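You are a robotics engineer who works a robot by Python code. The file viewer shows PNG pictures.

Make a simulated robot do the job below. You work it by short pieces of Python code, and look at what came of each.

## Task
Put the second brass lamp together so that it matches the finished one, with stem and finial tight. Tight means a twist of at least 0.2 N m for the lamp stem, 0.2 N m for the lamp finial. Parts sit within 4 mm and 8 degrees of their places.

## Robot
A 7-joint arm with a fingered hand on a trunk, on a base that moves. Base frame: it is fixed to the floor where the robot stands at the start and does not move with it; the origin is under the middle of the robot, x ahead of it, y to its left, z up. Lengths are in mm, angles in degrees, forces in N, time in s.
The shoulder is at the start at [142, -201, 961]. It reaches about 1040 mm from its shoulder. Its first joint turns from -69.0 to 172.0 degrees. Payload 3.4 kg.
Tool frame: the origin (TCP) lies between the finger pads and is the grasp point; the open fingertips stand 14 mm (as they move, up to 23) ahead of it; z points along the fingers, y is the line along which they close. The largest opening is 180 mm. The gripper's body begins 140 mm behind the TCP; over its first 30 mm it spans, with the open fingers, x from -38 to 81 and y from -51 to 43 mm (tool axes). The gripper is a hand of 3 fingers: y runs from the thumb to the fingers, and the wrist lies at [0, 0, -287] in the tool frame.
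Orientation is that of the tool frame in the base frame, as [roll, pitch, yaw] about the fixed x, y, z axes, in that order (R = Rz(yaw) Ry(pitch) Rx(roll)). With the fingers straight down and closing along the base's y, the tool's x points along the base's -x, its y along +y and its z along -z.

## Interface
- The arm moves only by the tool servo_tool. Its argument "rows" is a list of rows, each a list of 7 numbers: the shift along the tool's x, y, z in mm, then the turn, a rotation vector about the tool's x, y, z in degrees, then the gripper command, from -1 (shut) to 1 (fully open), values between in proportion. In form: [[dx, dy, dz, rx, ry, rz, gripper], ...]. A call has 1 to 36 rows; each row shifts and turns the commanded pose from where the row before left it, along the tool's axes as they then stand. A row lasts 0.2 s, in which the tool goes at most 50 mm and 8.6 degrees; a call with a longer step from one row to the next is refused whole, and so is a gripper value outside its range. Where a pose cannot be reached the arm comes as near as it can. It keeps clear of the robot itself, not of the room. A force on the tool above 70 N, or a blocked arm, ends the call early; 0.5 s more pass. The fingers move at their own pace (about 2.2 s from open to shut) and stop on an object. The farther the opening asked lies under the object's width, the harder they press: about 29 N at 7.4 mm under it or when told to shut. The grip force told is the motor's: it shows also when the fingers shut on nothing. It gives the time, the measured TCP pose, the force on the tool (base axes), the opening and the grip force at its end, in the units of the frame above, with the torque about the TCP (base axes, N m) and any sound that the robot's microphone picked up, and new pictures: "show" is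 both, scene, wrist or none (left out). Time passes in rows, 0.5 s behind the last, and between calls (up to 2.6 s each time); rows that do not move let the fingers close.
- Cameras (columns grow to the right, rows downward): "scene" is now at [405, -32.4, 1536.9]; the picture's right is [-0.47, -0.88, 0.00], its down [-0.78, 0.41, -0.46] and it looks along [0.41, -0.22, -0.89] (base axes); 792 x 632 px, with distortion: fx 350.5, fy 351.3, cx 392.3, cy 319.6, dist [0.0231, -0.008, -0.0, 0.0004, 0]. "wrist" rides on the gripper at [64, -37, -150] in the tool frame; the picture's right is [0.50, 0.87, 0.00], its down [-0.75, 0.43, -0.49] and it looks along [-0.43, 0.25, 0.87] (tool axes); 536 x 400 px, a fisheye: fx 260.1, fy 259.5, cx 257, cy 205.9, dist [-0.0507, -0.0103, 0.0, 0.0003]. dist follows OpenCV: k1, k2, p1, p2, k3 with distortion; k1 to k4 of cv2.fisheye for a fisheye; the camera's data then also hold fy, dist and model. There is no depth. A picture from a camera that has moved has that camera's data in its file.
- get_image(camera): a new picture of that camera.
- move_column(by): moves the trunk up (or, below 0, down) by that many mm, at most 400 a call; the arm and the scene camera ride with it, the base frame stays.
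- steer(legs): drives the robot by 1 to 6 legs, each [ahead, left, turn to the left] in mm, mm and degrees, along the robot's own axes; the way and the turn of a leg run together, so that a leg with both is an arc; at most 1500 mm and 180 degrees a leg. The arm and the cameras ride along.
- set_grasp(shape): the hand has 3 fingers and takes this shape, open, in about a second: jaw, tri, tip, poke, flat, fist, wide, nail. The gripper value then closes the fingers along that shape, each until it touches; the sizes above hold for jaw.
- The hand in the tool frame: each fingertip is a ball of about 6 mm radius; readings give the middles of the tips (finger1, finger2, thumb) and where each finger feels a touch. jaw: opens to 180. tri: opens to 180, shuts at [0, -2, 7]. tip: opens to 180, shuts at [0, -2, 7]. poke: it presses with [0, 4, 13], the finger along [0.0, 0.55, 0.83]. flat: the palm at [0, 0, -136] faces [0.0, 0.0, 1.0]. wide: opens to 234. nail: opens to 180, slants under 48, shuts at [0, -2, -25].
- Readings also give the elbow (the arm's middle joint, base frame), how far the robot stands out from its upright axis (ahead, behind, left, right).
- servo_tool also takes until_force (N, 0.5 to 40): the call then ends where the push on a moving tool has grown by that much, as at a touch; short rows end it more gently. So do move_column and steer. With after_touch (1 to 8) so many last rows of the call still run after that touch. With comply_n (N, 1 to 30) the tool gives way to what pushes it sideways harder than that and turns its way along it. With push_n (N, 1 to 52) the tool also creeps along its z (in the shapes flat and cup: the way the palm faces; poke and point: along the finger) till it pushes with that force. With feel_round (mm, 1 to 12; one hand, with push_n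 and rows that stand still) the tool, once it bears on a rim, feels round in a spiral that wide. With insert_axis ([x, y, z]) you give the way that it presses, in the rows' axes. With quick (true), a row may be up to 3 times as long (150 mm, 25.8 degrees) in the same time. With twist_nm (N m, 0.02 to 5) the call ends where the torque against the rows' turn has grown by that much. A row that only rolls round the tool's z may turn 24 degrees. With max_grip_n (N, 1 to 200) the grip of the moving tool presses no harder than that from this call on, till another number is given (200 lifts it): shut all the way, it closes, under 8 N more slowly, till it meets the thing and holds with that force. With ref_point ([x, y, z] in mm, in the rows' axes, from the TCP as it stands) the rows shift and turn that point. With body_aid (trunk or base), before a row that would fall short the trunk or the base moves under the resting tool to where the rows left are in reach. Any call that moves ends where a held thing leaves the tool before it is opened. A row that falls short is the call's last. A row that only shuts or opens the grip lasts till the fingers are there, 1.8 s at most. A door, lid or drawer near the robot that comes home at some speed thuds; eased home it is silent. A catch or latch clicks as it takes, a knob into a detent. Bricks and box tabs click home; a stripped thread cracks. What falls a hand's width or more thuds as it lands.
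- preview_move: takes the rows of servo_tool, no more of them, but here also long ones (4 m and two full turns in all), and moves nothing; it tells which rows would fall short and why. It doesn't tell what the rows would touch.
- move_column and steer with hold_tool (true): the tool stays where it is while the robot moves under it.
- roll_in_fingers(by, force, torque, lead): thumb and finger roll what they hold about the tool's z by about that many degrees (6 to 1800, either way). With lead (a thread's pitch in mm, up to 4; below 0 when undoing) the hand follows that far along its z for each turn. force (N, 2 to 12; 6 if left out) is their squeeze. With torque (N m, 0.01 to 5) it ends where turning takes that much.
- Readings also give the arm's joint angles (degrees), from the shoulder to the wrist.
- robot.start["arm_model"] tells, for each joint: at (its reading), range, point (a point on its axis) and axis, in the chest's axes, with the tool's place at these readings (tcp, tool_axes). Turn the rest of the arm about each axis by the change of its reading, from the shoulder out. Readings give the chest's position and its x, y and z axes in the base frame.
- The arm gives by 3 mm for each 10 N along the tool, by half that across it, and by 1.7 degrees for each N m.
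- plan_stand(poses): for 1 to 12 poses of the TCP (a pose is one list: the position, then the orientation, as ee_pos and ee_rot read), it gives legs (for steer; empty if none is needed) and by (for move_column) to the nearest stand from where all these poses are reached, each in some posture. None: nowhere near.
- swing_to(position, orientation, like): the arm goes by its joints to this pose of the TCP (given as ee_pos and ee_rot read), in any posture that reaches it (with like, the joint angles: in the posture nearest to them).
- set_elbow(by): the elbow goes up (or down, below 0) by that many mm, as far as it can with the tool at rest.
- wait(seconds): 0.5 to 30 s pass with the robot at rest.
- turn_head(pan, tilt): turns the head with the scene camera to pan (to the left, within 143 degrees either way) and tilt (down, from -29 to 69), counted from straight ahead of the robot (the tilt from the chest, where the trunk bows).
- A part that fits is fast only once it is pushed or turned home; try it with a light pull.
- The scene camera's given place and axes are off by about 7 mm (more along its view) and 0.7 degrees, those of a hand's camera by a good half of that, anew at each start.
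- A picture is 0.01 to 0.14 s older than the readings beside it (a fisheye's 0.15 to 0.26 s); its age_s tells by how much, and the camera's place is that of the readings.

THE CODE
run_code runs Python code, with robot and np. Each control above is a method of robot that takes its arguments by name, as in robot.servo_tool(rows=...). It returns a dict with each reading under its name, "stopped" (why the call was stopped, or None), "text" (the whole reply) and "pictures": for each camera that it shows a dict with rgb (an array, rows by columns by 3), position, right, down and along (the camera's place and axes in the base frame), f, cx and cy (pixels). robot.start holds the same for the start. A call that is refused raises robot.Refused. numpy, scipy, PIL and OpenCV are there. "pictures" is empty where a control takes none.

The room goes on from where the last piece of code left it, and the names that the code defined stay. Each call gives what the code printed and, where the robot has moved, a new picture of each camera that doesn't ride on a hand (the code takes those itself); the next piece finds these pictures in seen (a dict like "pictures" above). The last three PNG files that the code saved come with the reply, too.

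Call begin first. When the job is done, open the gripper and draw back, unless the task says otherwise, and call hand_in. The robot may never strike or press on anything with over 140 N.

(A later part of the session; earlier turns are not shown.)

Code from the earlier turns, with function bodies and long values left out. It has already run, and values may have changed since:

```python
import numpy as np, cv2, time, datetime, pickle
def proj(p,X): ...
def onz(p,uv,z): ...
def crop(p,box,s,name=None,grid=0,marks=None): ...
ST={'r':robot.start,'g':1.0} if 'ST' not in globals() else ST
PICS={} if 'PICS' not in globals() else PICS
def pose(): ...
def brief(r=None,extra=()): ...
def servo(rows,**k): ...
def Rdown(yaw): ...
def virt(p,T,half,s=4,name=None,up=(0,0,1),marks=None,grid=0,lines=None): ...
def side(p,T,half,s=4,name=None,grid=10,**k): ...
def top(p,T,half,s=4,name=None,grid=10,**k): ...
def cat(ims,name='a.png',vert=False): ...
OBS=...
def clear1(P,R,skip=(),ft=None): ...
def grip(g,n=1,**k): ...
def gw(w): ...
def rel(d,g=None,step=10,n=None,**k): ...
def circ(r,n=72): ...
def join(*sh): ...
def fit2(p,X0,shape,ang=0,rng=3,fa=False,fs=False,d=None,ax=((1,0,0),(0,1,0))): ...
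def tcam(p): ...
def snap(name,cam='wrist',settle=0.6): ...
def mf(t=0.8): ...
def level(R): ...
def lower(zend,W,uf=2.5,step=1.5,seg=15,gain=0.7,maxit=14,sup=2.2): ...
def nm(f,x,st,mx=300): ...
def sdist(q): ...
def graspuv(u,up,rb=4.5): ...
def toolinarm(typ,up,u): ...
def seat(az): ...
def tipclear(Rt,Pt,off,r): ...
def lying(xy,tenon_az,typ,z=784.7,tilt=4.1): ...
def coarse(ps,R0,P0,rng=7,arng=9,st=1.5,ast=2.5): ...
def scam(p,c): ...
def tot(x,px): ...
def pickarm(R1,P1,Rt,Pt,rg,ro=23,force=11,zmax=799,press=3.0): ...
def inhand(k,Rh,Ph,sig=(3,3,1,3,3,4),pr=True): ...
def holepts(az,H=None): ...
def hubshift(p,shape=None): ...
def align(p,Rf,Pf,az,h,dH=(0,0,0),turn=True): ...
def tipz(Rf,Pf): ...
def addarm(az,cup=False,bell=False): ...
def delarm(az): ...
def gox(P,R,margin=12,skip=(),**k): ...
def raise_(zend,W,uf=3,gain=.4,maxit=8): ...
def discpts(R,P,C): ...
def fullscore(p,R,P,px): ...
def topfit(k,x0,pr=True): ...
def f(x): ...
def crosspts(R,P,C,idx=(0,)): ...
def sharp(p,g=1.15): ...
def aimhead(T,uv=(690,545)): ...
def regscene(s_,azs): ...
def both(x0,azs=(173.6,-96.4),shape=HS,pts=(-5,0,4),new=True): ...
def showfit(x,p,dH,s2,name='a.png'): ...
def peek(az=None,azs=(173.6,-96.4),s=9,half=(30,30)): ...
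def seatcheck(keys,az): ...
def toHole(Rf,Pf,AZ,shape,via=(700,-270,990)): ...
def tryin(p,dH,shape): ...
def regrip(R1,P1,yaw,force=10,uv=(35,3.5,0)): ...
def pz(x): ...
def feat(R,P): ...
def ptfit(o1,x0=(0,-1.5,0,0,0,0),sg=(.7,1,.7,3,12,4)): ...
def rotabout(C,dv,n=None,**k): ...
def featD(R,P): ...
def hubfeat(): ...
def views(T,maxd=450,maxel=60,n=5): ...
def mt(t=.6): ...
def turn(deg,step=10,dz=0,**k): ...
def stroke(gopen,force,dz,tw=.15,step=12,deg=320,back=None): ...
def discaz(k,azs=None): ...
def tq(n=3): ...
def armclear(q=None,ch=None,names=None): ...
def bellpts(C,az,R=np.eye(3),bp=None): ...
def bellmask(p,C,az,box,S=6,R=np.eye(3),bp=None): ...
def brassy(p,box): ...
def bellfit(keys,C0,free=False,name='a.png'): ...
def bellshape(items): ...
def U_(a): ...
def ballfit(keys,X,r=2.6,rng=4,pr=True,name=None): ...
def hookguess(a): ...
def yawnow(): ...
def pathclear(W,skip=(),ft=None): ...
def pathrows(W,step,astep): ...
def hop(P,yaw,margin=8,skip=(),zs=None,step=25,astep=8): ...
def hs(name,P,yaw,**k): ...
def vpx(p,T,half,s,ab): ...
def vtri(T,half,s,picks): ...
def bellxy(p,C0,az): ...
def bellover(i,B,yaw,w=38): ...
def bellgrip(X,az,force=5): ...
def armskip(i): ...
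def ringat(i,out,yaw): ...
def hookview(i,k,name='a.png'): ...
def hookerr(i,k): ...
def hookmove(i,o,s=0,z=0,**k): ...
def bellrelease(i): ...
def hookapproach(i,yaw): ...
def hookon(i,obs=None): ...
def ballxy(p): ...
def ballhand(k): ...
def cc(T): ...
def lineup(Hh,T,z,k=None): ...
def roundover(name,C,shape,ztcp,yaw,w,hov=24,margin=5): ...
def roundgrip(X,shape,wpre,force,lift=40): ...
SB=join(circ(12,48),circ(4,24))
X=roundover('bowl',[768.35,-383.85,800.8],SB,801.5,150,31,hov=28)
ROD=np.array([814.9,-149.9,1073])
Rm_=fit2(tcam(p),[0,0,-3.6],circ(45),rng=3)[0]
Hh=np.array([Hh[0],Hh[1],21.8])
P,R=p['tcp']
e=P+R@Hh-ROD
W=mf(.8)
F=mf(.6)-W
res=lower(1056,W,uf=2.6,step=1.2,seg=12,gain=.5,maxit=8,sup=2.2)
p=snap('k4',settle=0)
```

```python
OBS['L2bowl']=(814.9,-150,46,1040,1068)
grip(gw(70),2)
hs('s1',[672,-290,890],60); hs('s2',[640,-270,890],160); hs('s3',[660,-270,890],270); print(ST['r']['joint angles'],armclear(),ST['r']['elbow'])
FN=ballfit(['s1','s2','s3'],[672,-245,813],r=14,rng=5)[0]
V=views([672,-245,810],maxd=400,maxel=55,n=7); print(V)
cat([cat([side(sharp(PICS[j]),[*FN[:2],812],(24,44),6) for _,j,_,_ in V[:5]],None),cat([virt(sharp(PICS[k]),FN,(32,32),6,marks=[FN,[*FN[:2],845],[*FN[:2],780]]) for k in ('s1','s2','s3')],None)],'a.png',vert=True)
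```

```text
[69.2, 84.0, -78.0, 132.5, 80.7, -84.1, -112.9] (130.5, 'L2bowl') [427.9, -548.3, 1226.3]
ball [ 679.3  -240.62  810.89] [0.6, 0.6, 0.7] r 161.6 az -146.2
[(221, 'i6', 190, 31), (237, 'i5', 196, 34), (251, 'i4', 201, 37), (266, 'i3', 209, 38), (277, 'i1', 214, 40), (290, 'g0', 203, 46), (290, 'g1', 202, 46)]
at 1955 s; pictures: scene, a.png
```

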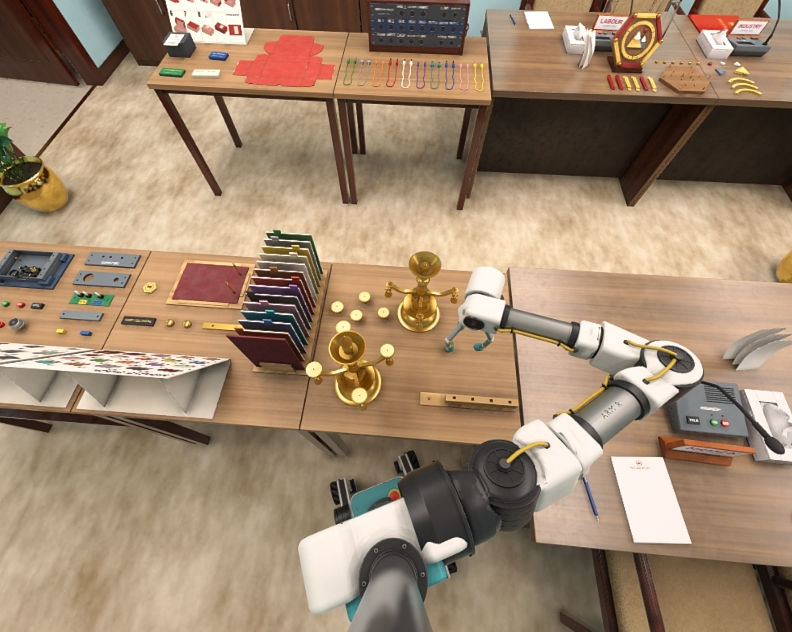

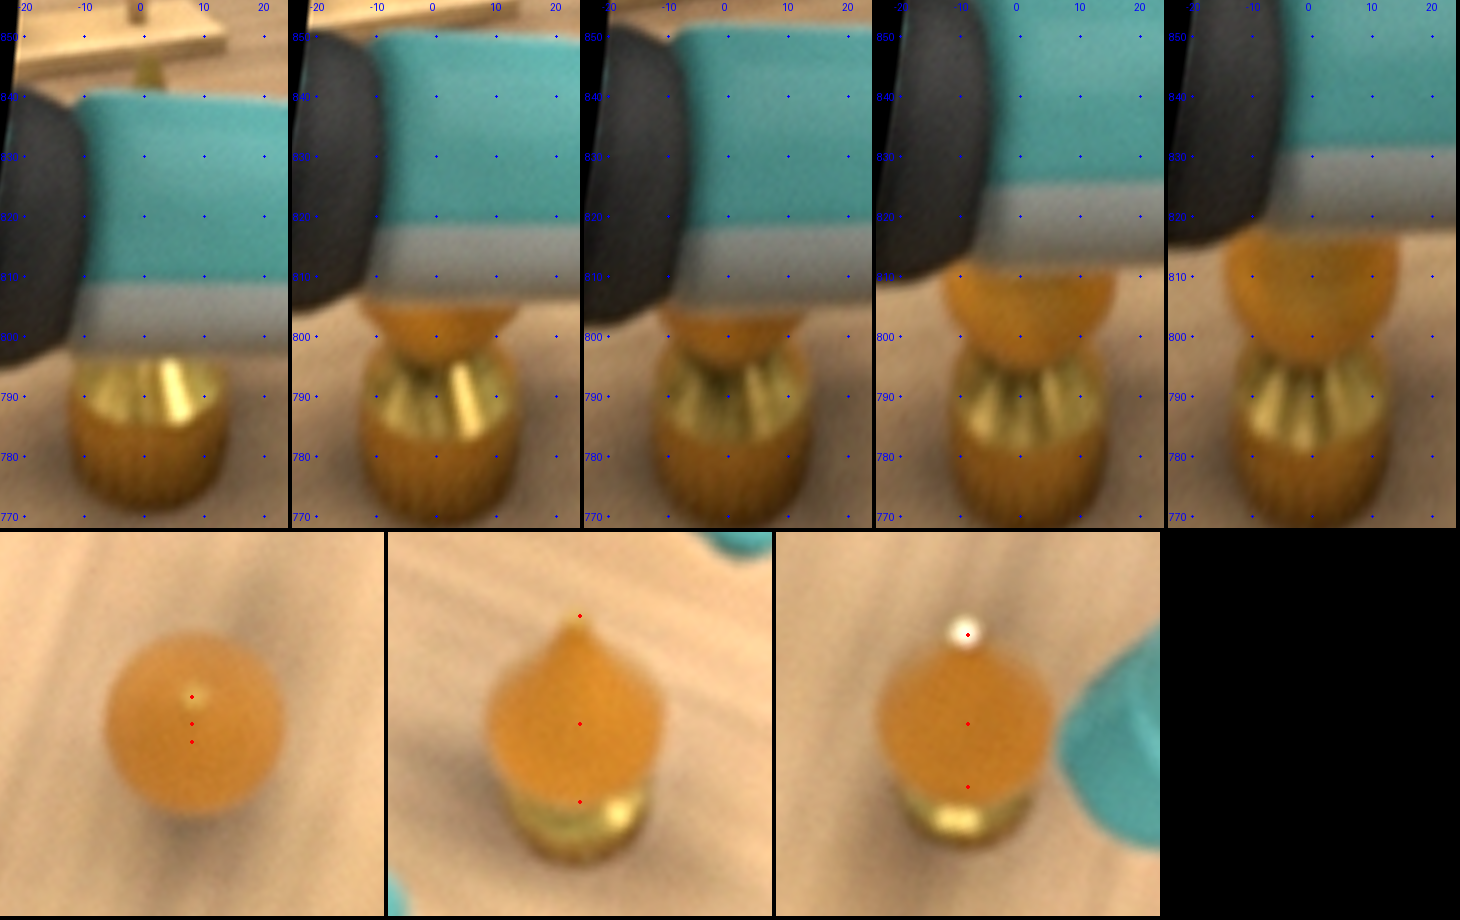

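```python
OBS['finial']=(*FN[:2],16,770,847)
def finxy(p,C):
    C=np.array([C[0],C[1],811.3]); a=C-p['position']; a/=np.linalg.norm(a); e1=np.cross(a,[0,0,1]); e1/=np.linalg.norm(e1); e2=np.cross(a,e1)
    Q,N=circ(14.8); up=e2*np.sign(e2[2]); m=(N@np.array([e1,e2]))@up<.45
    X=fit2(p,C,(Q[m],N[m]),rng=3,ax=(e1,e2))[0]; return onz(p,proj(p,X)[0],811.3)
grip(gw(44),2); hop([*FN[:2],868],200,skip=('finial',)); level(Rdown(200))
p=snap('t'); P,R=p['tcp']; X=finxy(p,FN); print(X,X-P,clear1([*X[:2],795],R,skip=('finial',)))
rel([*(X-P)[:2],0],n=1); r=rel([0,0,799-P[2]],step=4,until_force=2.2); brief(extra=('touch',))
r=rel([0,0,-6],step=.7,until_force=1.8); brief(extra=('touch',)); rel([0,0,1],n=1)
p=snap('g0'); P,R=p['tcp']; X=finxy(p,X); print('in tool',R.T@(X-P),P)
cat([crop(sharp(PICS[k]),(190,130,330,270),4.5,marks=np.vstack([[*X[:2],780]+np.c_[circ(13,24)[0],np.zeros(24)],[[*X[:2],845]]])) for k in ('t','g0')],'a.png')
```

```text
[ 676.92 -242.76  811.3 ] [ -1.79  -1.73 -55.92] (33.9, 'L2foot')
t 1965.6 pos [678.8, -242.5, 799.0] rot [179.6, 0.0, -159.9] F [0.4, 0.6, 0.2] T [0.04, 0.01, 0.01] w 45.0 gf 0.1   ('touch', None)
t 1968.0 pos [677.7, -242.4, 794.6] rot [179.7, 0.1, -159.9] F [-0.4, 0.0, 1.3] T [-0.05, 0.01, 0.02] w 45.1 gf 0.1 STOP: stopped in row 9: the force on the tool changed by as much as was asked; the commanded pose now lies on the row's line, as far along as the tool got ('touch', [None, None, [1.0, -30.3, 13.6]])
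in tool [  2.55  -0.45 -15.97] [ 677.54 -241.86  795.35]
at 1969 s; pictures: scene, a.png
```

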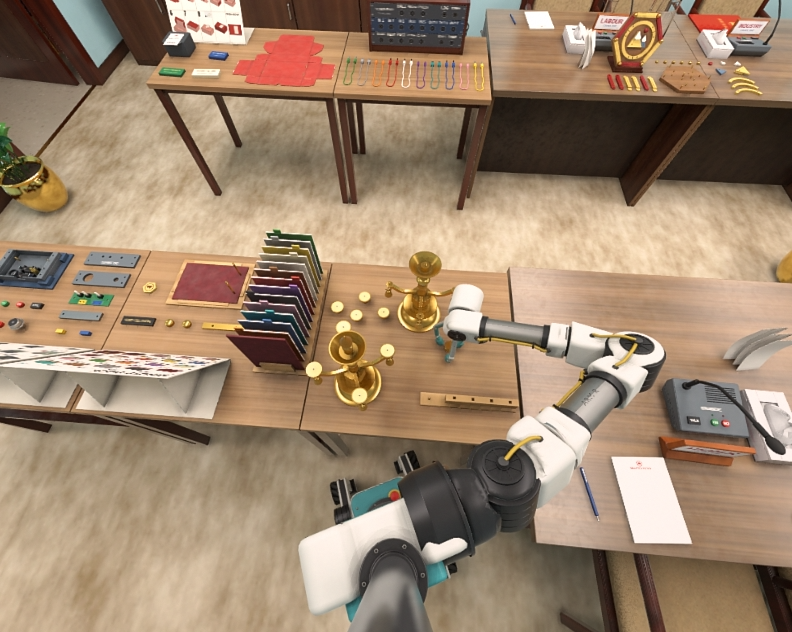

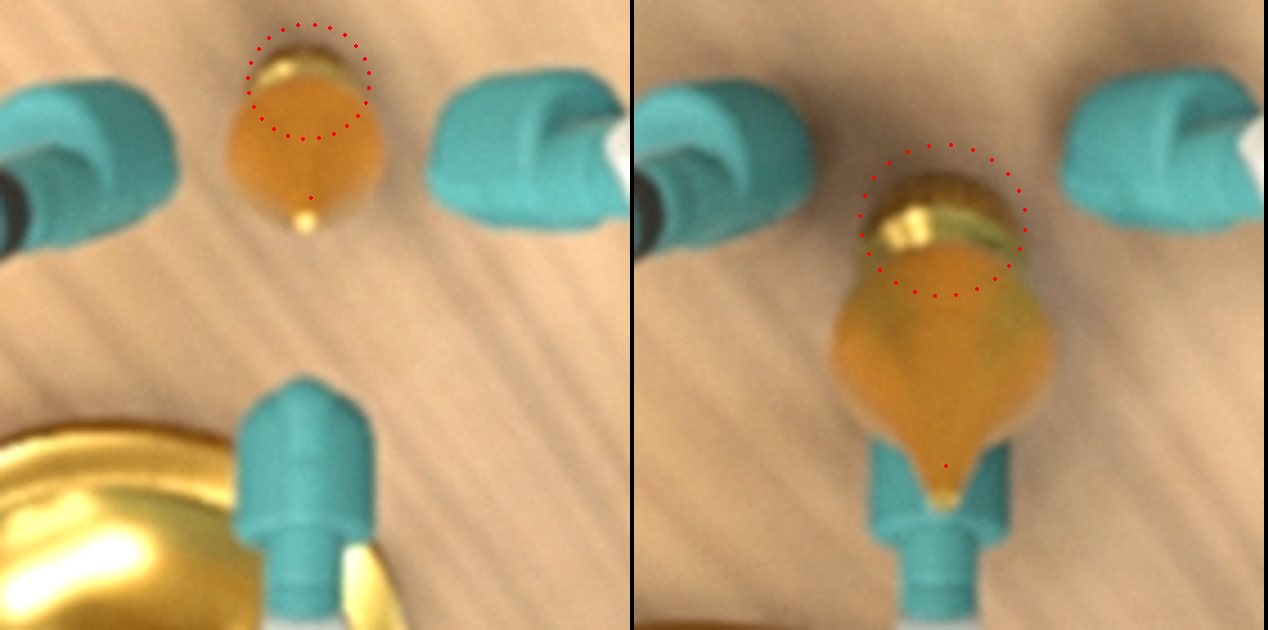

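```python
p=PICS['g0']; P,R=p['tcp']; Xt=onz(p,((943-634)/4.5+190-.5,499/4.5+130-.5),845); print(Xt,R.T@(Xt-P))
servo([[-1.6,1.4,0,0,0,0,gw(36)]]); grip(gw(36),1)
p=snap('g0'); P,R=p['tcp']; zb=P[2]-780; print(P)
M=np.vstack([[0,0,zb]+np.c_[circ(13,24)[0],np.zeros(24)],[[0,0,zb-65]]])
crop(sharp(tcam(p)),(200,140,320,260),6,'a.png',marks=M,grid=10)
```

```text
[ 678.44 -239.97  845.  ] [ -1.68   1.83 -49.63]
[ 679.87 -240.47  796.21]
at 1971 s; pictures: scene, a.png
```

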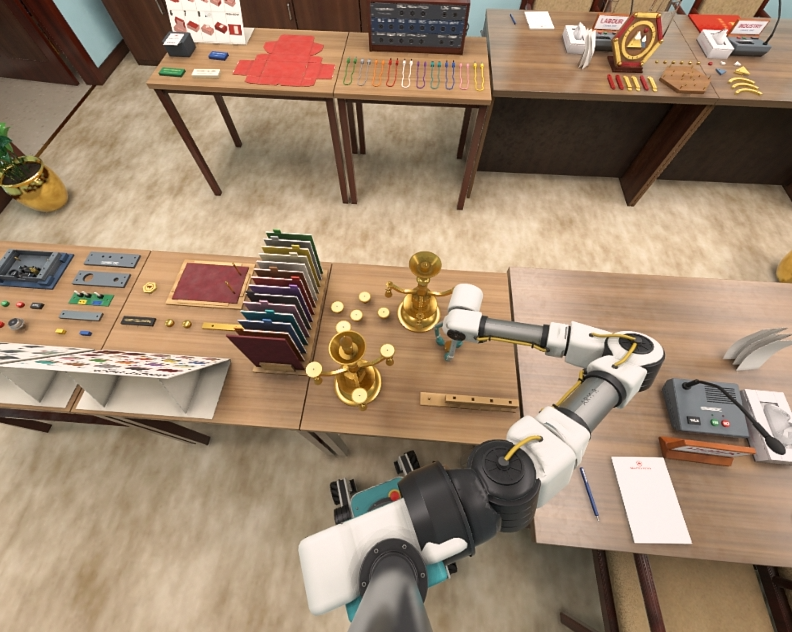

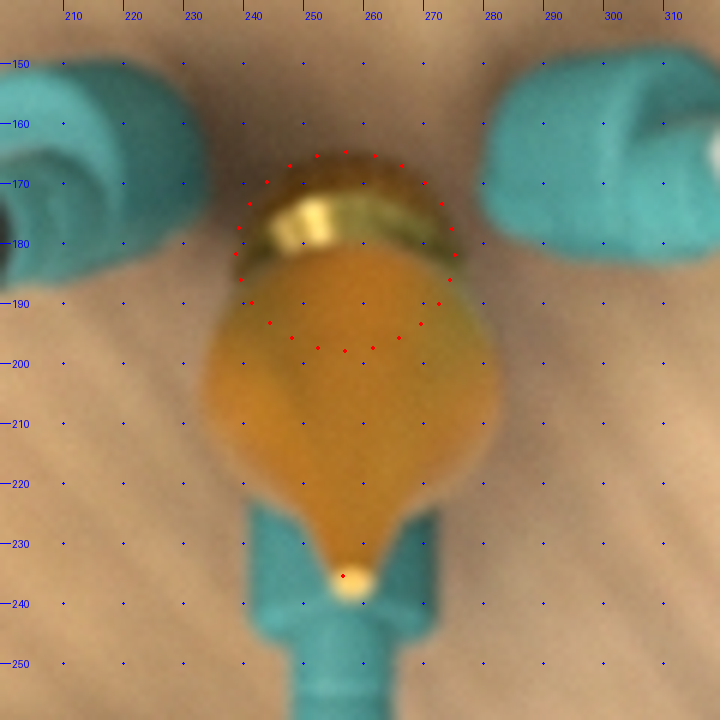

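```python
servo([[.2,.4,.4,0,0,0,gw(32)]]); grip(-1,1,max_grip_n=5); grip(-1,4); grip(-1,3,max_grip_n=14); brief(extra=('touch','fingertips','mean force'))
snap('g1',settle=0); zb=15.4
rel([0,0,40],step=5); snap('g2'); print(mf(.6)); del OBS['finial']
hop([*ROD[:2],1150],200,zs=[1150]); hop([*ROD[:2],1150],290); p=snap('k0'); brief(extra=('touch','joint angles'))
cat([crop(sharp(tcam(PICS[k])),(215,130,305,255),5,marks=M,grid=10) for k in ('g1','g2','k0')],'a.png')
top(sharp(p),ROD,(15,15),14,'b.png',grid=5)
```

```text
t 1974.7 pos [678.1, -241.2, 794.6] rot [179.5, 0.2, -159.8] F [-0.1, -0.3, -0.4] T [0.04, 0.0, 0.0] w 22.5 gf 14.4   ('touch', [[11.0, 7.9, 7.2], [-10.2, 6.0, 6.9], [1.1, -12.1, 6.3]]) ('fingertips', [[14.3, 9.4, 6.7], [-14.0, 6.2, 6.9], [-0.5, -15.1, 5.3]]) ('mean force', [0.34, 0.32, -0.2])
[-0.34 -0.31 -2.03]
t 1986.9 pos [814.1, -150.1, 1150.0] rot [179.6, 0.1, -70.3] F [0.1, -0.7, -1.4] T [0.0, -0.02, 0.0] w 21.2 gf 13.9   ('touch', [[11.2, 6.6, 6.9], [-9.2, 6.0, 7.0], [1.0, -12.4, 7.2]]) ('joint angles', [91.1, 50.2, -64.5, 95.8, 92.7, -115.6, -135.2])
at 1987 s; pictures: scene, a.png, b.png
```

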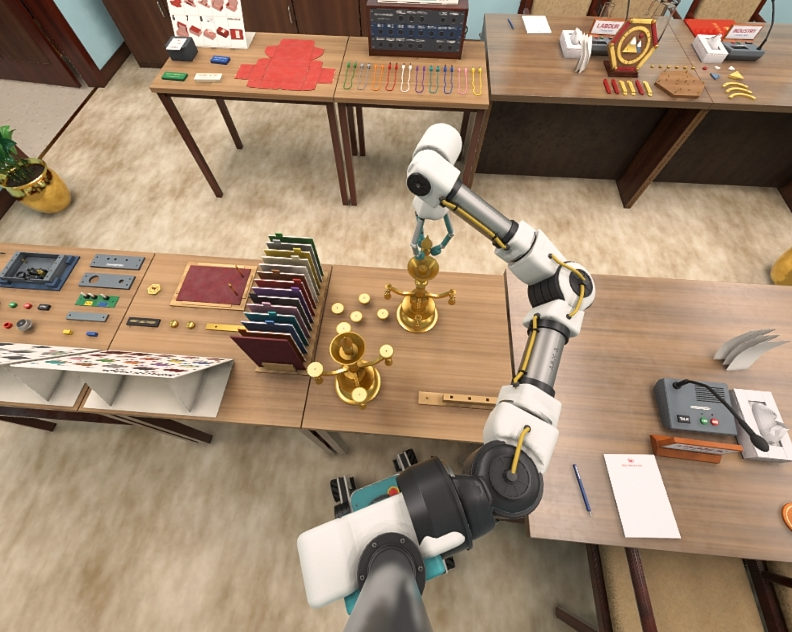

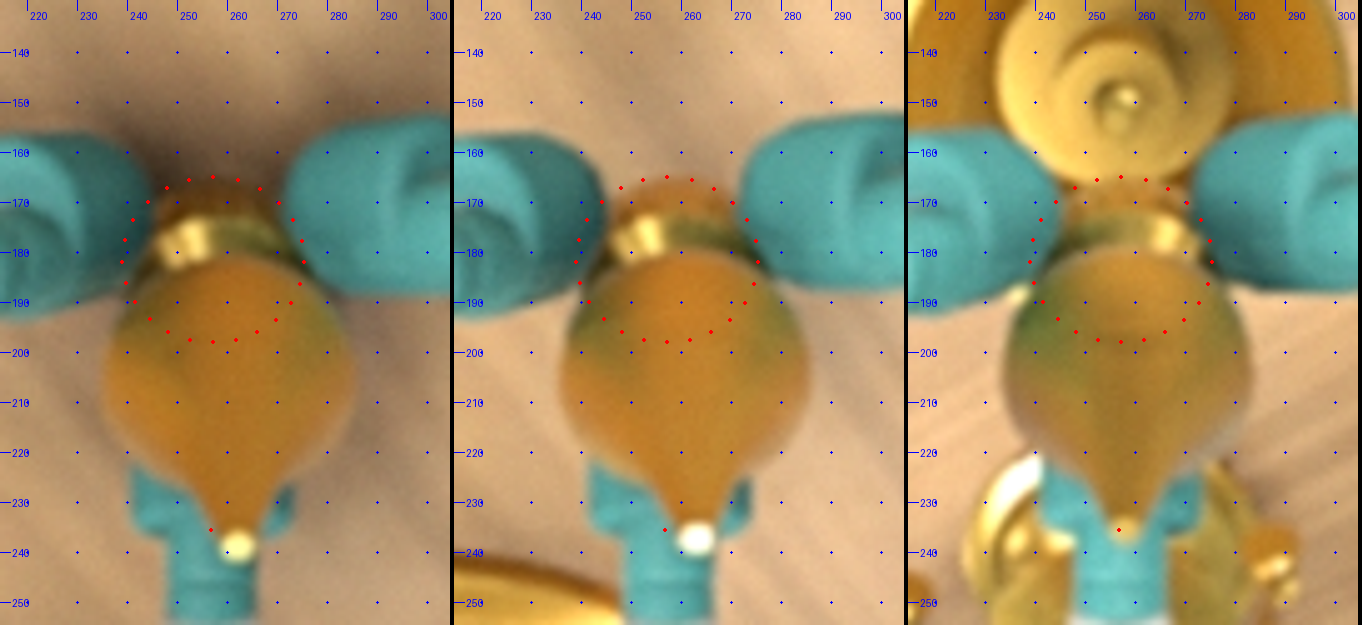

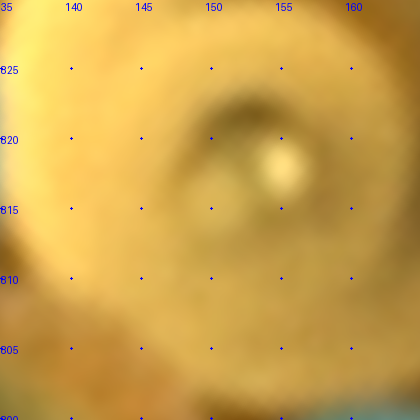

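```python
Xr=np.array([815.3,-150.1,1073]); Hh=np.array([.6,.2,15.2]); lineup(Hh,Xr,1095,'k0'); turn(-22,step=11); p=snap('k2'); P,R=p['tcp']; e=P+R@Hh-Xr; print(e,ST['r']['joint angles'])
rel([-e[0]*.6,-e[1]*.6,0],n=1); W=mf(.8); print(W)
for i in range(5):
    r=rel([0,0,-8 if i==0 else -3],step=.7,until_force=3); F=mf(.6)-W; print(pose()[0],F,bool(r['stopped']),ST['r']['ft_torque'])
    if F[2]>2.5 or pose()[0][2]<1077: break
    if np.hypot(*F[:2])>.8: rel([*np.clip(F[:2]*.3,-.7,.7),0],n=1)
p=snap('k4',settle=0); cat([crop(sharp(tcam(PICS[k])),(215,130,305,255),5,marks=M,grid=10) for k in ('k2','k4')],'a.png')
```

```text
[0.69 1.23 6.76] [97.2, 53.6, -78.2, 98.4, 95.7, -105.5, -157.7]
[ 0.07 -0.15 -1.71]
[ 815.3 -149.4 1085.8] [-0.01  0.11 -0.31] False [0.03, 0.02, -0.05]
[ 813.8 -148.9 1085. ] [-0.03  0.41 -0.19] False [0.01, 0.0, 0.04]
[ 813.6 -149.8 1080.7] [ 0.71  0.4  -1.02] False [0.0, -0.03, 0.03]
[ 813.7 -149.8 1080.5] [-0.91  0.71  0.74] True [0.0, -0.03, 0.0]
[ 813.5 -149.8 1080.5] [0.44 1.69 0.58] True [0.0, 0.01, 0.0]
at 2008 s; pictures: scene, a.png
```

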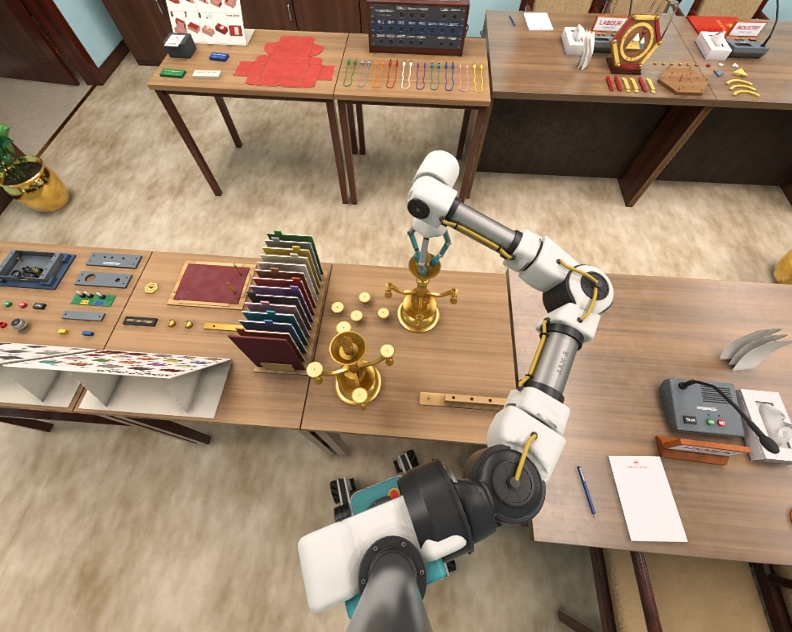

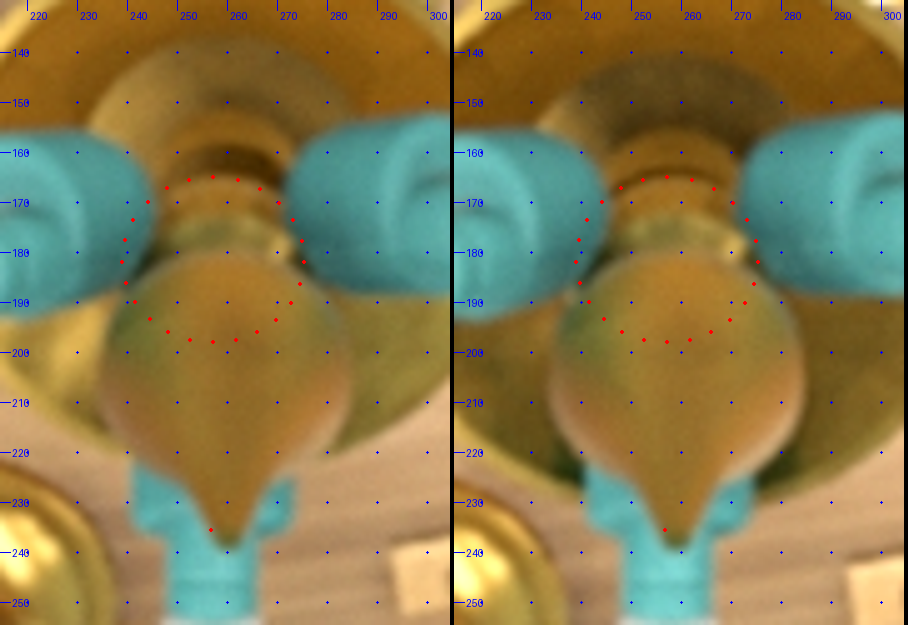

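```python
rel([0,.3,-1.3],n=1); print(mf(.6)-W)
for i in range(6):
    r=turn(52,step=8.7,dz=.15,twist_nm=.15); F,T=mt(); F=F-W; print(pose()[0],ST['r']['joint angles'][6],F,T,r['stopped'])
    if r['stopped']: break
    if np.hypot(*F[:2])>1.5: rel([*np.clip(F[:2]*.2,-.6,.6),0],n=1)
for i in range(4):
    rel([0,0,1],n=1); F,T=mt(); print('up',pose()[0],F-W)
    if (F-W)[2]<-2.2: break
NUP=i+1
```

```text
[1.6  0.13 2.75]
[ 815.2 -149.  1079.3] -105.4 [ 1.91 -1.23  3.36] [-0.02 -0.03  0.03] None
[ 815.9 -149.8 1080.4] -53.4 [ 3.55 -3.11  3.55] [-0.04 -0.06  0.02] None
[ 816.2 -151.7 1079. ] -1.7 [ 1.54 -3.38  3.63] [-0.05 -0.03  0.04] None
[ 814.4 -151.5 1079.7] 50.1 [-1.45 -3.    3.62] [-0.05 -0.02  0.03] None
[ 813.6 -151.3 1079.1] 102.5 [-3.54 -0.81  1.74] [-0.01  0.02  0.02] None
[ 813.7 -148.5 1079.1] 154.1 [-3.73  1.61  1.15] [0.01 0.01 0.02] None
up [ 813.6 -148.5 1079.4] [-1.97  1.78 -0.89]
up [ 813.6 -148.6 1079.6] [-1.87  2.3  -2.93]
at 2033 s; pictures: scene
```

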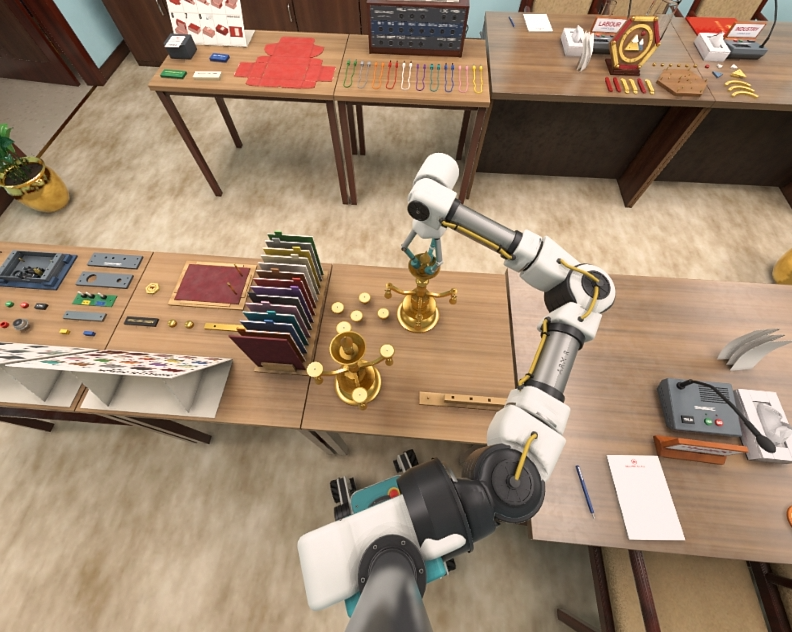

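```python
rel([-.4,.4,-1.6],n=2); grip(gw(38),3)
p=snap('k5'); P,R=p['tcp']; Xt=onz(p,(258,237),P[2]+50)
rel([814.9-P[0],-150.1-P[1],0],n=1); turn(-(ST['r']['joint angles'][6]+160),step=22); p=snap('k6'); print(p['tcp'][0])
def stroke2(force,dz,tw=.15):
    grip(-1,1,max_grip_n=5); grip(-1,2); grip(-1,3,max_grip_n=force); F0=np.array(ST['r']['mean force']); print('F0',F0,ST['r']['grasp_force'],ST['r']['touch'])
    Fs=[]
    for i in range(4):
        r=turn(79,step=8,dz=dz/4,twist_nm=tw); F,T=mt(.5); Fs.append(F); print('   ',pose()[0],ST['r']['joint angles'][6],F,T,'STOP' if r['stopped'] else '')
        if r['stopped'] or T[2]>tw: return True
        if np.hypot(*F[:2])>2.5: rel([*np.clip(F[:2]*.15,-.6,.6),0],n=1)
    return False
done=stroke2(16,1.1)
cat([crop(sharp(tcam(PICS[k])),(215,130,305,255),5,marks=M,grid=10) for k in ('k5','k6')],'a.png')
```

```text
[ 814.93 -148.82 1080.71]
F0 [-0.24  0.6  -0.09] 11.5 [[11.6, 7.0, 6.9], [-10.5, 5.7, 7.6], [1.5, -11.9, 6.2]]
    [ 815.5 -149.4 1079. ] -80.5 [4.79 2.09 0.14] [ 0.02 -0.05  0.05] 
    [ 815.5 -151.3 1079.2] -1.6 [ 2.73 -2.45  0.2 ] [-0.03 -0.02  0.03] 
    [ 815.  -151.5 1078.8] 77.4 [-1.75 -3.09  0.16] [-0.04  0.03  0.04] 
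    [ 812.1 -148.9 1077.8] 156.3 [-3.98  0.72  0.14] [-0.01  0.01  0.07]
at 2058 s; pictures: scene, a.png
```

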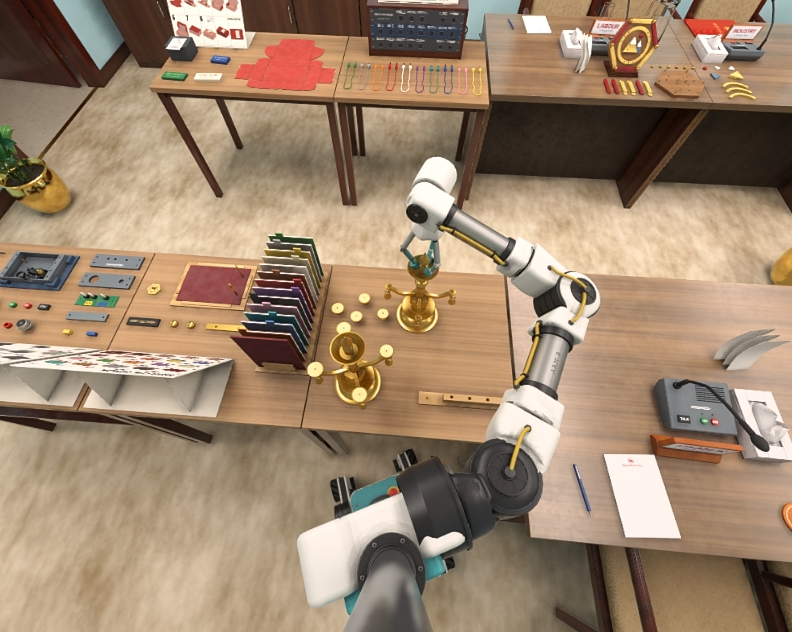

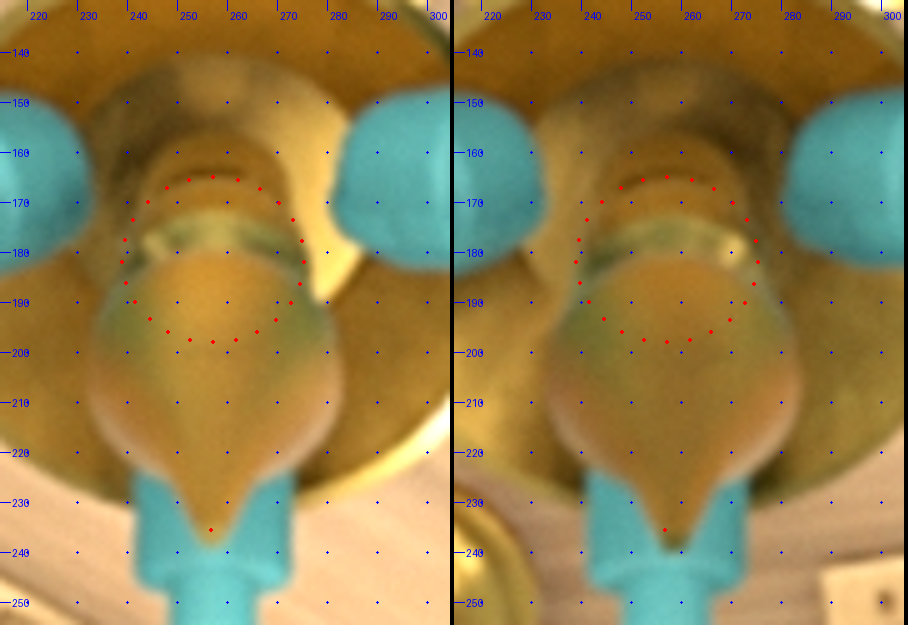

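```python
EC=np.array([1.15,.25,0]); AX=np.array([814.7,-150.1])
def stroke3(force,dz,tw=.15,j0=-160):
    grip(gw(38),3); turn(-(ST['r']['joint angles'][6]-j0),step=22); p=snap('k6'); P,R=p['tcp']; d=AX-(P+R@EC)[:2]; rel([*d*.8,0],n=1)
    grip(-1,1,max_grip_n=5); grip(-1,2); grip(-1,3,max_grip_n=force); print('F0',ST['r']['mean force'],ST['r']['grasp_force'],ST['r']['touch'])
    for i in range(4):
        r=turn(79,step=7,dz=dz/4,twist_nm=tw,ref_point=list(EC)); F,T=mt(.5); R=pose()[1]; print('   ',pose()[0],ST['r']['joint angles'][6],F,(R.T@F)[:2],T,'STOP' if r['stopped'] else '')
        if r['stopped'] or T[2]>tw: return True
        if np.hypot(*F[:2])>2.5: rel([*np.clip(F[:2]*.15,-.6,.6),0],n=1)
    return False
done=stroke3(16,1.1)
if not done: done=stroke3(16,1.1)
p=snap('k7',settle=0); discaz('k7')
```

```text
F0 [-0.64, -0.32, -0.15] 11.1 [[11.4, 7.4, 7.0], [-8.7, 6.4, 7.7], [1.1, -12.3, 6.4]]
    [ 816.2 -148.5 1077.8] -80.8 [0.95 2.61 0.08] [-2.68  0.73] [0.02 0.03 0.  ] 
    [ 816.7 -150.4 1078.7] -1.9 [3.2  0.81 0.01] [-2.59  2.04] [ 0.03 -0.05  0.03] 
    [ 815.9 -152.1 1077.9] 76.8 [ 0.34 -2.78 -1.2 ] [-2.64  0.95] [-0.03 -0.03  0.04] 
    [ 813.6 -150.9 1079.1] 156.5 [-2.81 -0.57 -3.3 ] [-2.77  0.67] [0.   0.07 0.04] 
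F0 [-0.62, 0.03, -0.16] 11.1 [[11.3, 7.2, 6.9], [-8.4, 5.9, 6.5], [1.0, -11.9, 5.9]]
    [ 816.1 -148.8 1078. ] -81.6 [2.15 2.13 0.11] [-2.97 -0.58] [ 0.03 -0.01  0.03] 
    [ 816.6 -150.5 1078.8] -2.5 [ 0.46 -1.25 -1.56] [-0.93 -0.97] [-0.01 -0.05  0.02] 
    [ 814.  -151.7 1078.9] 76.6 [-0.01 -2.81 -2.45] [-2.74  0.61] [-0.03 -0.02  0.02] 
    [ 812.9 -150.3 1078.8] 155.4 [-0.05 -1.36 -3.22] [-0.    1.37] [-0.01  0.01  0.04] 
k7 [(-3.8, 101.4, 7.4, 1.0), (81.8, 101.2, 8.2, 1.0), (172.1, 100.4, 6.0, 1.0), (-102.5, 106.6, 7.3, 1.0)]
at 2109 s; pictures: scene
```

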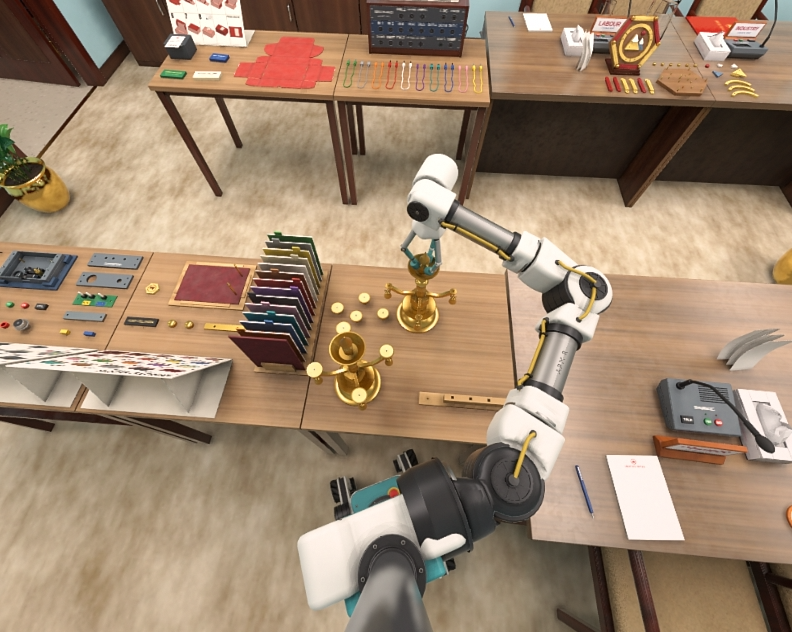

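```python
grip(gw(38),3); rel([0,0,-2.5],n=1); snap('k8'); print(pose()[0])
cat([crop(sharp(tcam(PICS[k])),(225,135,295,200),7,marks=M,grid=10) for k in ('k5','k8')],'a.png')
EC=np.array([1.5,.1,0])
done=stroke3(18,1.1)
```

```text
[ 814.1 -150.4 1078.1]
F0 [0.71, 1.96, 0.14] 18.0 [[11.7, 6.9, 6.9], [-9.0, 5.6, 6.3], [1.1, -11.7, 7.0]]
    [ 816.4 -148.6 1075.5] -81.2 [ 1.98  2.06 -0.1 ] [-2.82 -0.45] [ 0.03 -0.03  0.02] 
    [ 816.5 -152.7 1076.8] -2.1 [ 0.53 -0.97 -0.19] [-0.88 -0.67] [-0.02 -0.01  0.03] 
    [ 814.  -151.7 1075.7] 76.9 [-2.15 -1.17 -0.18] [-1.62 -1.84] [-0.04  0.01  0.12] 
    [ 815.7 -149.9 1076.6] 149.7 [2.47 1.54 0.34] [ 2.58 -1.35] [0.02 0.02 0.34] STOP
at 2136 s; pictures: scene, a.png
```

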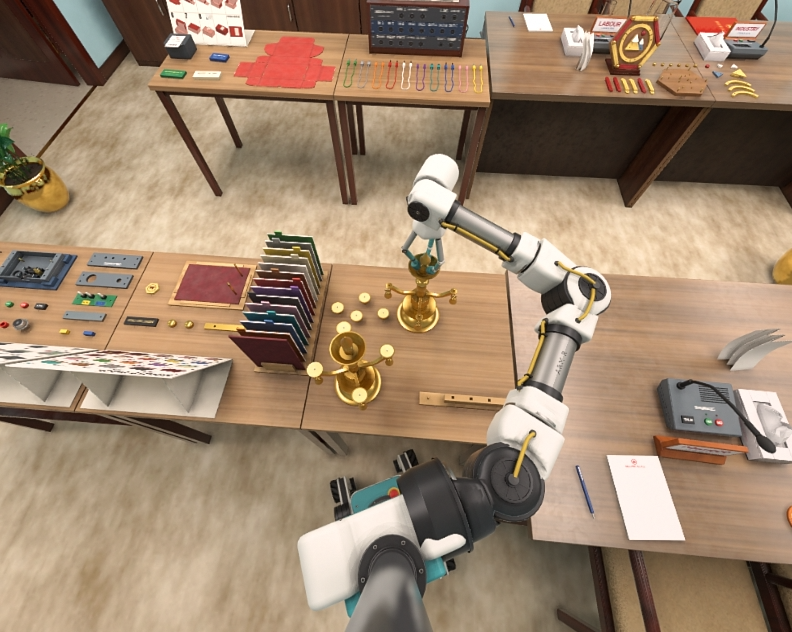

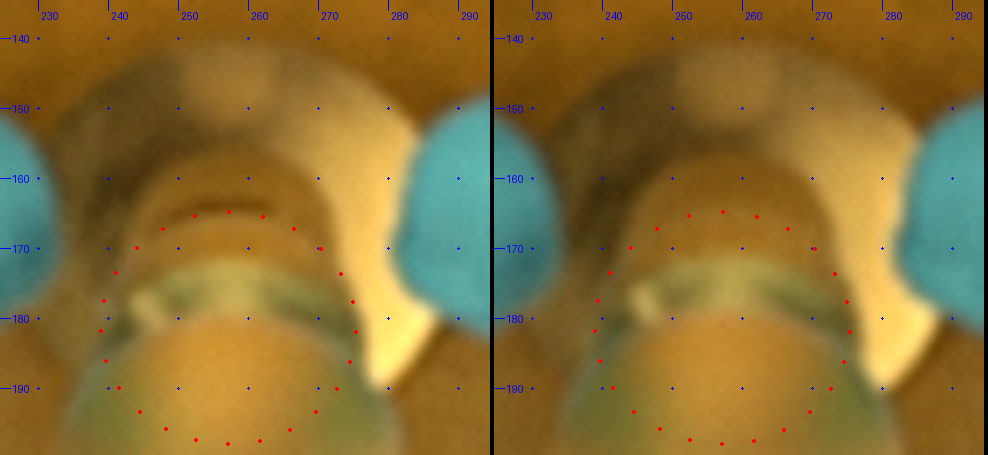

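```python
import inspect
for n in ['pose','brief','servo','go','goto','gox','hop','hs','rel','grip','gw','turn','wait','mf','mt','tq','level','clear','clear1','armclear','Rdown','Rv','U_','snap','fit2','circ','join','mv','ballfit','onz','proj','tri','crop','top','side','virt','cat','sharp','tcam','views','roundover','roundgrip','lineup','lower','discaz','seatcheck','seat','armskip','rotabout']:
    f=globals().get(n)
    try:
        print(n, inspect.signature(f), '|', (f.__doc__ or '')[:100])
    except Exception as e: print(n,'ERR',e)
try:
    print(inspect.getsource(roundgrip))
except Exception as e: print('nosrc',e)
print(tq())
print(OBS)
```

```text
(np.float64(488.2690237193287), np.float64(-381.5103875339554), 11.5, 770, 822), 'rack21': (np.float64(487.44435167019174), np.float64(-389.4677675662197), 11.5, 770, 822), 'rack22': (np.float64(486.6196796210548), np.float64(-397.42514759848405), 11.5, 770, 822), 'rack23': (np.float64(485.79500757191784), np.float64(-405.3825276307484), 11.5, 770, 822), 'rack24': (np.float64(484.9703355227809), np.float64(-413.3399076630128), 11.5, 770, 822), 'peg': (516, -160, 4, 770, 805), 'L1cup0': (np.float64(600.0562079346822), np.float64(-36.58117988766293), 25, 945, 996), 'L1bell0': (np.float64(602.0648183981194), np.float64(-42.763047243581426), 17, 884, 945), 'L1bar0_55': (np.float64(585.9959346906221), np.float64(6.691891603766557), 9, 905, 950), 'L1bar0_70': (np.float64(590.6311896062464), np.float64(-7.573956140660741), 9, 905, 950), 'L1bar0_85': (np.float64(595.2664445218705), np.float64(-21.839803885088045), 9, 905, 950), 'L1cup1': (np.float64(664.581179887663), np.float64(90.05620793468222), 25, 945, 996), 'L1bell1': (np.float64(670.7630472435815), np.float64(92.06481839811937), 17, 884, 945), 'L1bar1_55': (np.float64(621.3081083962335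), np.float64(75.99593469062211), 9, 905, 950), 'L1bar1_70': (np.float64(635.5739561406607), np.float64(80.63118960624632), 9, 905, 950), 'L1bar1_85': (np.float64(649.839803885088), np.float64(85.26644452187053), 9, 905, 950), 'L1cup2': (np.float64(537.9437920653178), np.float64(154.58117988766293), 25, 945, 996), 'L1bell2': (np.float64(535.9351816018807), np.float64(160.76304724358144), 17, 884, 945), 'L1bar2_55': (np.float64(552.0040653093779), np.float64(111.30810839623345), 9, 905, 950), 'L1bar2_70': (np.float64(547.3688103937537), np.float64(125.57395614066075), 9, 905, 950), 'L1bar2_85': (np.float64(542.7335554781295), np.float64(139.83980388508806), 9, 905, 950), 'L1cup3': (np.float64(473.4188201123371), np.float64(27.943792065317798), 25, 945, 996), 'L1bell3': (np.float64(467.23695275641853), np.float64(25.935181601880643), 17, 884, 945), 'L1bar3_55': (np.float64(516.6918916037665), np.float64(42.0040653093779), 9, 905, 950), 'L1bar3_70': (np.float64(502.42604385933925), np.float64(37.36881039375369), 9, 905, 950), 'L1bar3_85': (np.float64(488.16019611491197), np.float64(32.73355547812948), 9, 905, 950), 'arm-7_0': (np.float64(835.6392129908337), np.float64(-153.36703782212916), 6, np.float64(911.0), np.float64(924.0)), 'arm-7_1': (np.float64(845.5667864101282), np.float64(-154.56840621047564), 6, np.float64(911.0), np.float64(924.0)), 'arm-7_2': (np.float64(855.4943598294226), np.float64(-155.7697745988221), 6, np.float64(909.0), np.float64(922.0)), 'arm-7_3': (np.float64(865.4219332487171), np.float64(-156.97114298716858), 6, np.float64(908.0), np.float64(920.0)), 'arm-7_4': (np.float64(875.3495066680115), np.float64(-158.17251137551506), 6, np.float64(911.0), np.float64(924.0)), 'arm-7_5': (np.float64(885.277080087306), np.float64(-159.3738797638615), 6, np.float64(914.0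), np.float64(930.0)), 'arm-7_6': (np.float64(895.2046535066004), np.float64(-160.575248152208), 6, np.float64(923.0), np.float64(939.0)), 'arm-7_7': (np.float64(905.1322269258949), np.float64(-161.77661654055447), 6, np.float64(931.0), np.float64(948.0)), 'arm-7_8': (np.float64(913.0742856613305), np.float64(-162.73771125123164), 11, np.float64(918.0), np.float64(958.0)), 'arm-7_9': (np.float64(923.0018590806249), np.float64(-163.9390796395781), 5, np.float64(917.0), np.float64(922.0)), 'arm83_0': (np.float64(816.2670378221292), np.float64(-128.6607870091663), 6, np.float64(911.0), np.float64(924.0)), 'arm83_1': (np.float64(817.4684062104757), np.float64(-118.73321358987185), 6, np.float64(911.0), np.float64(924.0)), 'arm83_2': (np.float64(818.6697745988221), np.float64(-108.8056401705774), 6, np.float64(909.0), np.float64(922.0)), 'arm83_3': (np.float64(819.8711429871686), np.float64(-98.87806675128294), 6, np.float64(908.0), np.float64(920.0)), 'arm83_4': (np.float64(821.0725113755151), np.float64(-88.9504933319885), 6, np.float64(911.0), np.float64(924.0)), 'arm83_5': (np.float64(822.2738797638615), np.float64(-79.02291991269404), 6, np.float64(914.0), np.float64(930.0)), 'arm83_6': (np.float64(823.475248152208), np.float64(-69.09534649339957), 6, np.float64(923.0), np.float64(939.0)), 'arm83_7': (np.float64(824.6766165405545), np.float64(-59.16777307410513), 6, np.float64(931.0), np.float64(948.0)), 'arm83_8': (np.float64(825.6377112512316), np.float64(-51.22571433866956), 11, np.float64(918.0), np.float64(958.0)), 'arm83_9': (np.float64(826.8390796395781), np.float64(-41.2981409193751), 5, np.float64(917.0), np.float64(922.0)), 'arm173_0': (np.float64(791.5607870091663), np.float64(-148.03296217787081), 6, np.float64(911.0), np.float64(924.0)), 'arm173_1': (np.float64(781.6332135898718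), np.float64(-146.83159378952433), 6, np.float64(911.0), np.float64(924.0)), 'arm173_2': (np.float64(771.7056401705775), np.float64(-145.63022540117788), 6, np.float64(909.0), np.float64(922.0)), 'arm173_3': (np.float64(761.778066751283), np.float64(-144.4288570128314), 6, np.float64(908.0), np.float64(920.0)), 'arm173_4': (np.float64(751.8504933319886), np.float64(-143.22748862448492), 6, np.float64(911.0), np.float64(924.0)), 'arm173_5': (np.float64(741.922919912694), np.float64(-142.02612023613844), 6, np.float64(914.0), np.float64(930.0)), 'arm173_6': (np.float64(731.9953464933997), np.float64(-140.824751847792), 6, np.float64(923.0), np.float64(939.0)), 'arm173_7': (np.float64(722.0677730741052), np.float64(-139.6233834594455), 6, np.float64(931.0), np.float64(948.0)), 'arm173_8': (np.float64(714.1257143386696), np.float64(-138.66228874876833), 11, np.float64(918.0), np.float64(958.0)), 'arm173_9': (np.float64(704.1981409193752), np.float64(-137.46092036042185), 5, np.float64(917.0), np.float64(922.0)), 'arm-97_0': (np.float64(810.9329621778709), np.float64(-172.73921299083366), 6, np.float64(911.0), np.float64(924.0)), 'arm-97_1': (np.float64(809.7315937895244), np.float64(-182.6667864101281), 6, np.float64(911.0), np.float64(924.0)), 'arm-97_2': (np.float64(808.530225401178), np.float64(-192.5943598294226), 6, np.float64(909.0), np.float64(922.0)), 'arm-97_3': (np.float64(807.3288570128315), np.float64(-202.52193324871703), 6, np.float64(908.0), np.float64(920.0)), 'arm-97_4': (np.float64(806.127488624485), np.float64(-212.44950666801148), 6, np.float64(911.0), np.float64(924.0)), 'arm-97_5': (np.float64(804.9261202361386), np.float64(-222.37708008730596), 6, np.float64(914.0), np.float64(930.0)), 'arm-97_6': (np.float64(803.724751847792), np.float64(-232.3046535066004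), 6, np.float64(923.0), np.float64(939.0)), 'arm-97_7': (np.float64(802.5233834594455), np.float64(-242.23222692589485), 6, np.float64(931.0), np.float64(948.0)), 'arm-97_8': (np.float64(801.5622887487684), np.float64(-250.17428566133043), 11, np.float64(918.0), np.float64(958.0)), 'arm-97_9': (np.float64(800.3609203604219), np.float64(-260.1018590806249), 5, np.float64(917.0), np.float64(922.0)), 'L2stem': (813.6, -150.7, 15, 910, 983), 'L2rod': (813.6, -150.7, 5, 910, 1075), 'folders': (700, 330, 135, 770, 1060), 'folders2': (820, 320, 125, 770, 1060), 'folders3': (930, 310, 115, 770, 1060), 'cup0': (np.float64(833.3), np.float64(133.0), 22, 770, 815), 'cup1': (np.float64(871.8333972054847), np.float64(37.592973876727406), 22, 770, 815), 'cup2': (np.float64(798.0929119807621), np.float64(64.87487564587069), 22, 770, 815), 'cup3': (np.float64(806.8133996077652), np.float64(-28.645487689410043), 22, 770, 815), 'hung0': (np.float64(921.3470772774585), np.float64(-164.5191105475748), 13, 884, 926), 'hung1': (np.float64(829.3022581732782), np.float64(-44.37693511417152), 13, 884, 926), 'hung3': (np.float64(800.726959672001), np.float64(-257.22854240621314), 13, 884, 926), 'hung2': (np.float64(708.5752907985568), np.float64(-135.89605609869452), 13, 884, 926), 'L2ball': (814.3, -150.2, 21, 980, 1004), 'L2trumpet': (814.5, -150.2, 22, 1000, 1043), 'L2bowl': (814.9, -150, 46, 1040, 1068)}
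at 2138 s; pictures: scene
```

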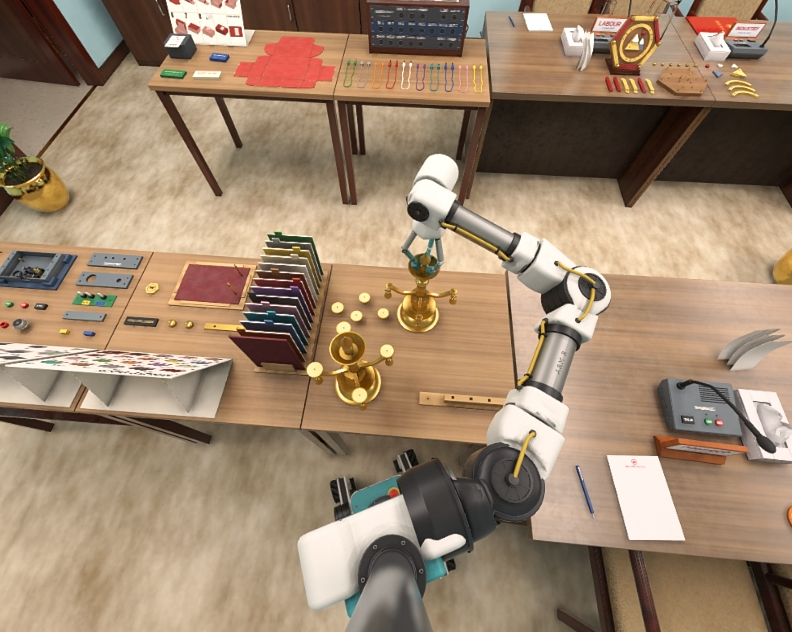

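```python
print(tq())
```

```text
[0.02 0.01 0.34]
at 2139 s; pictures: scene
```

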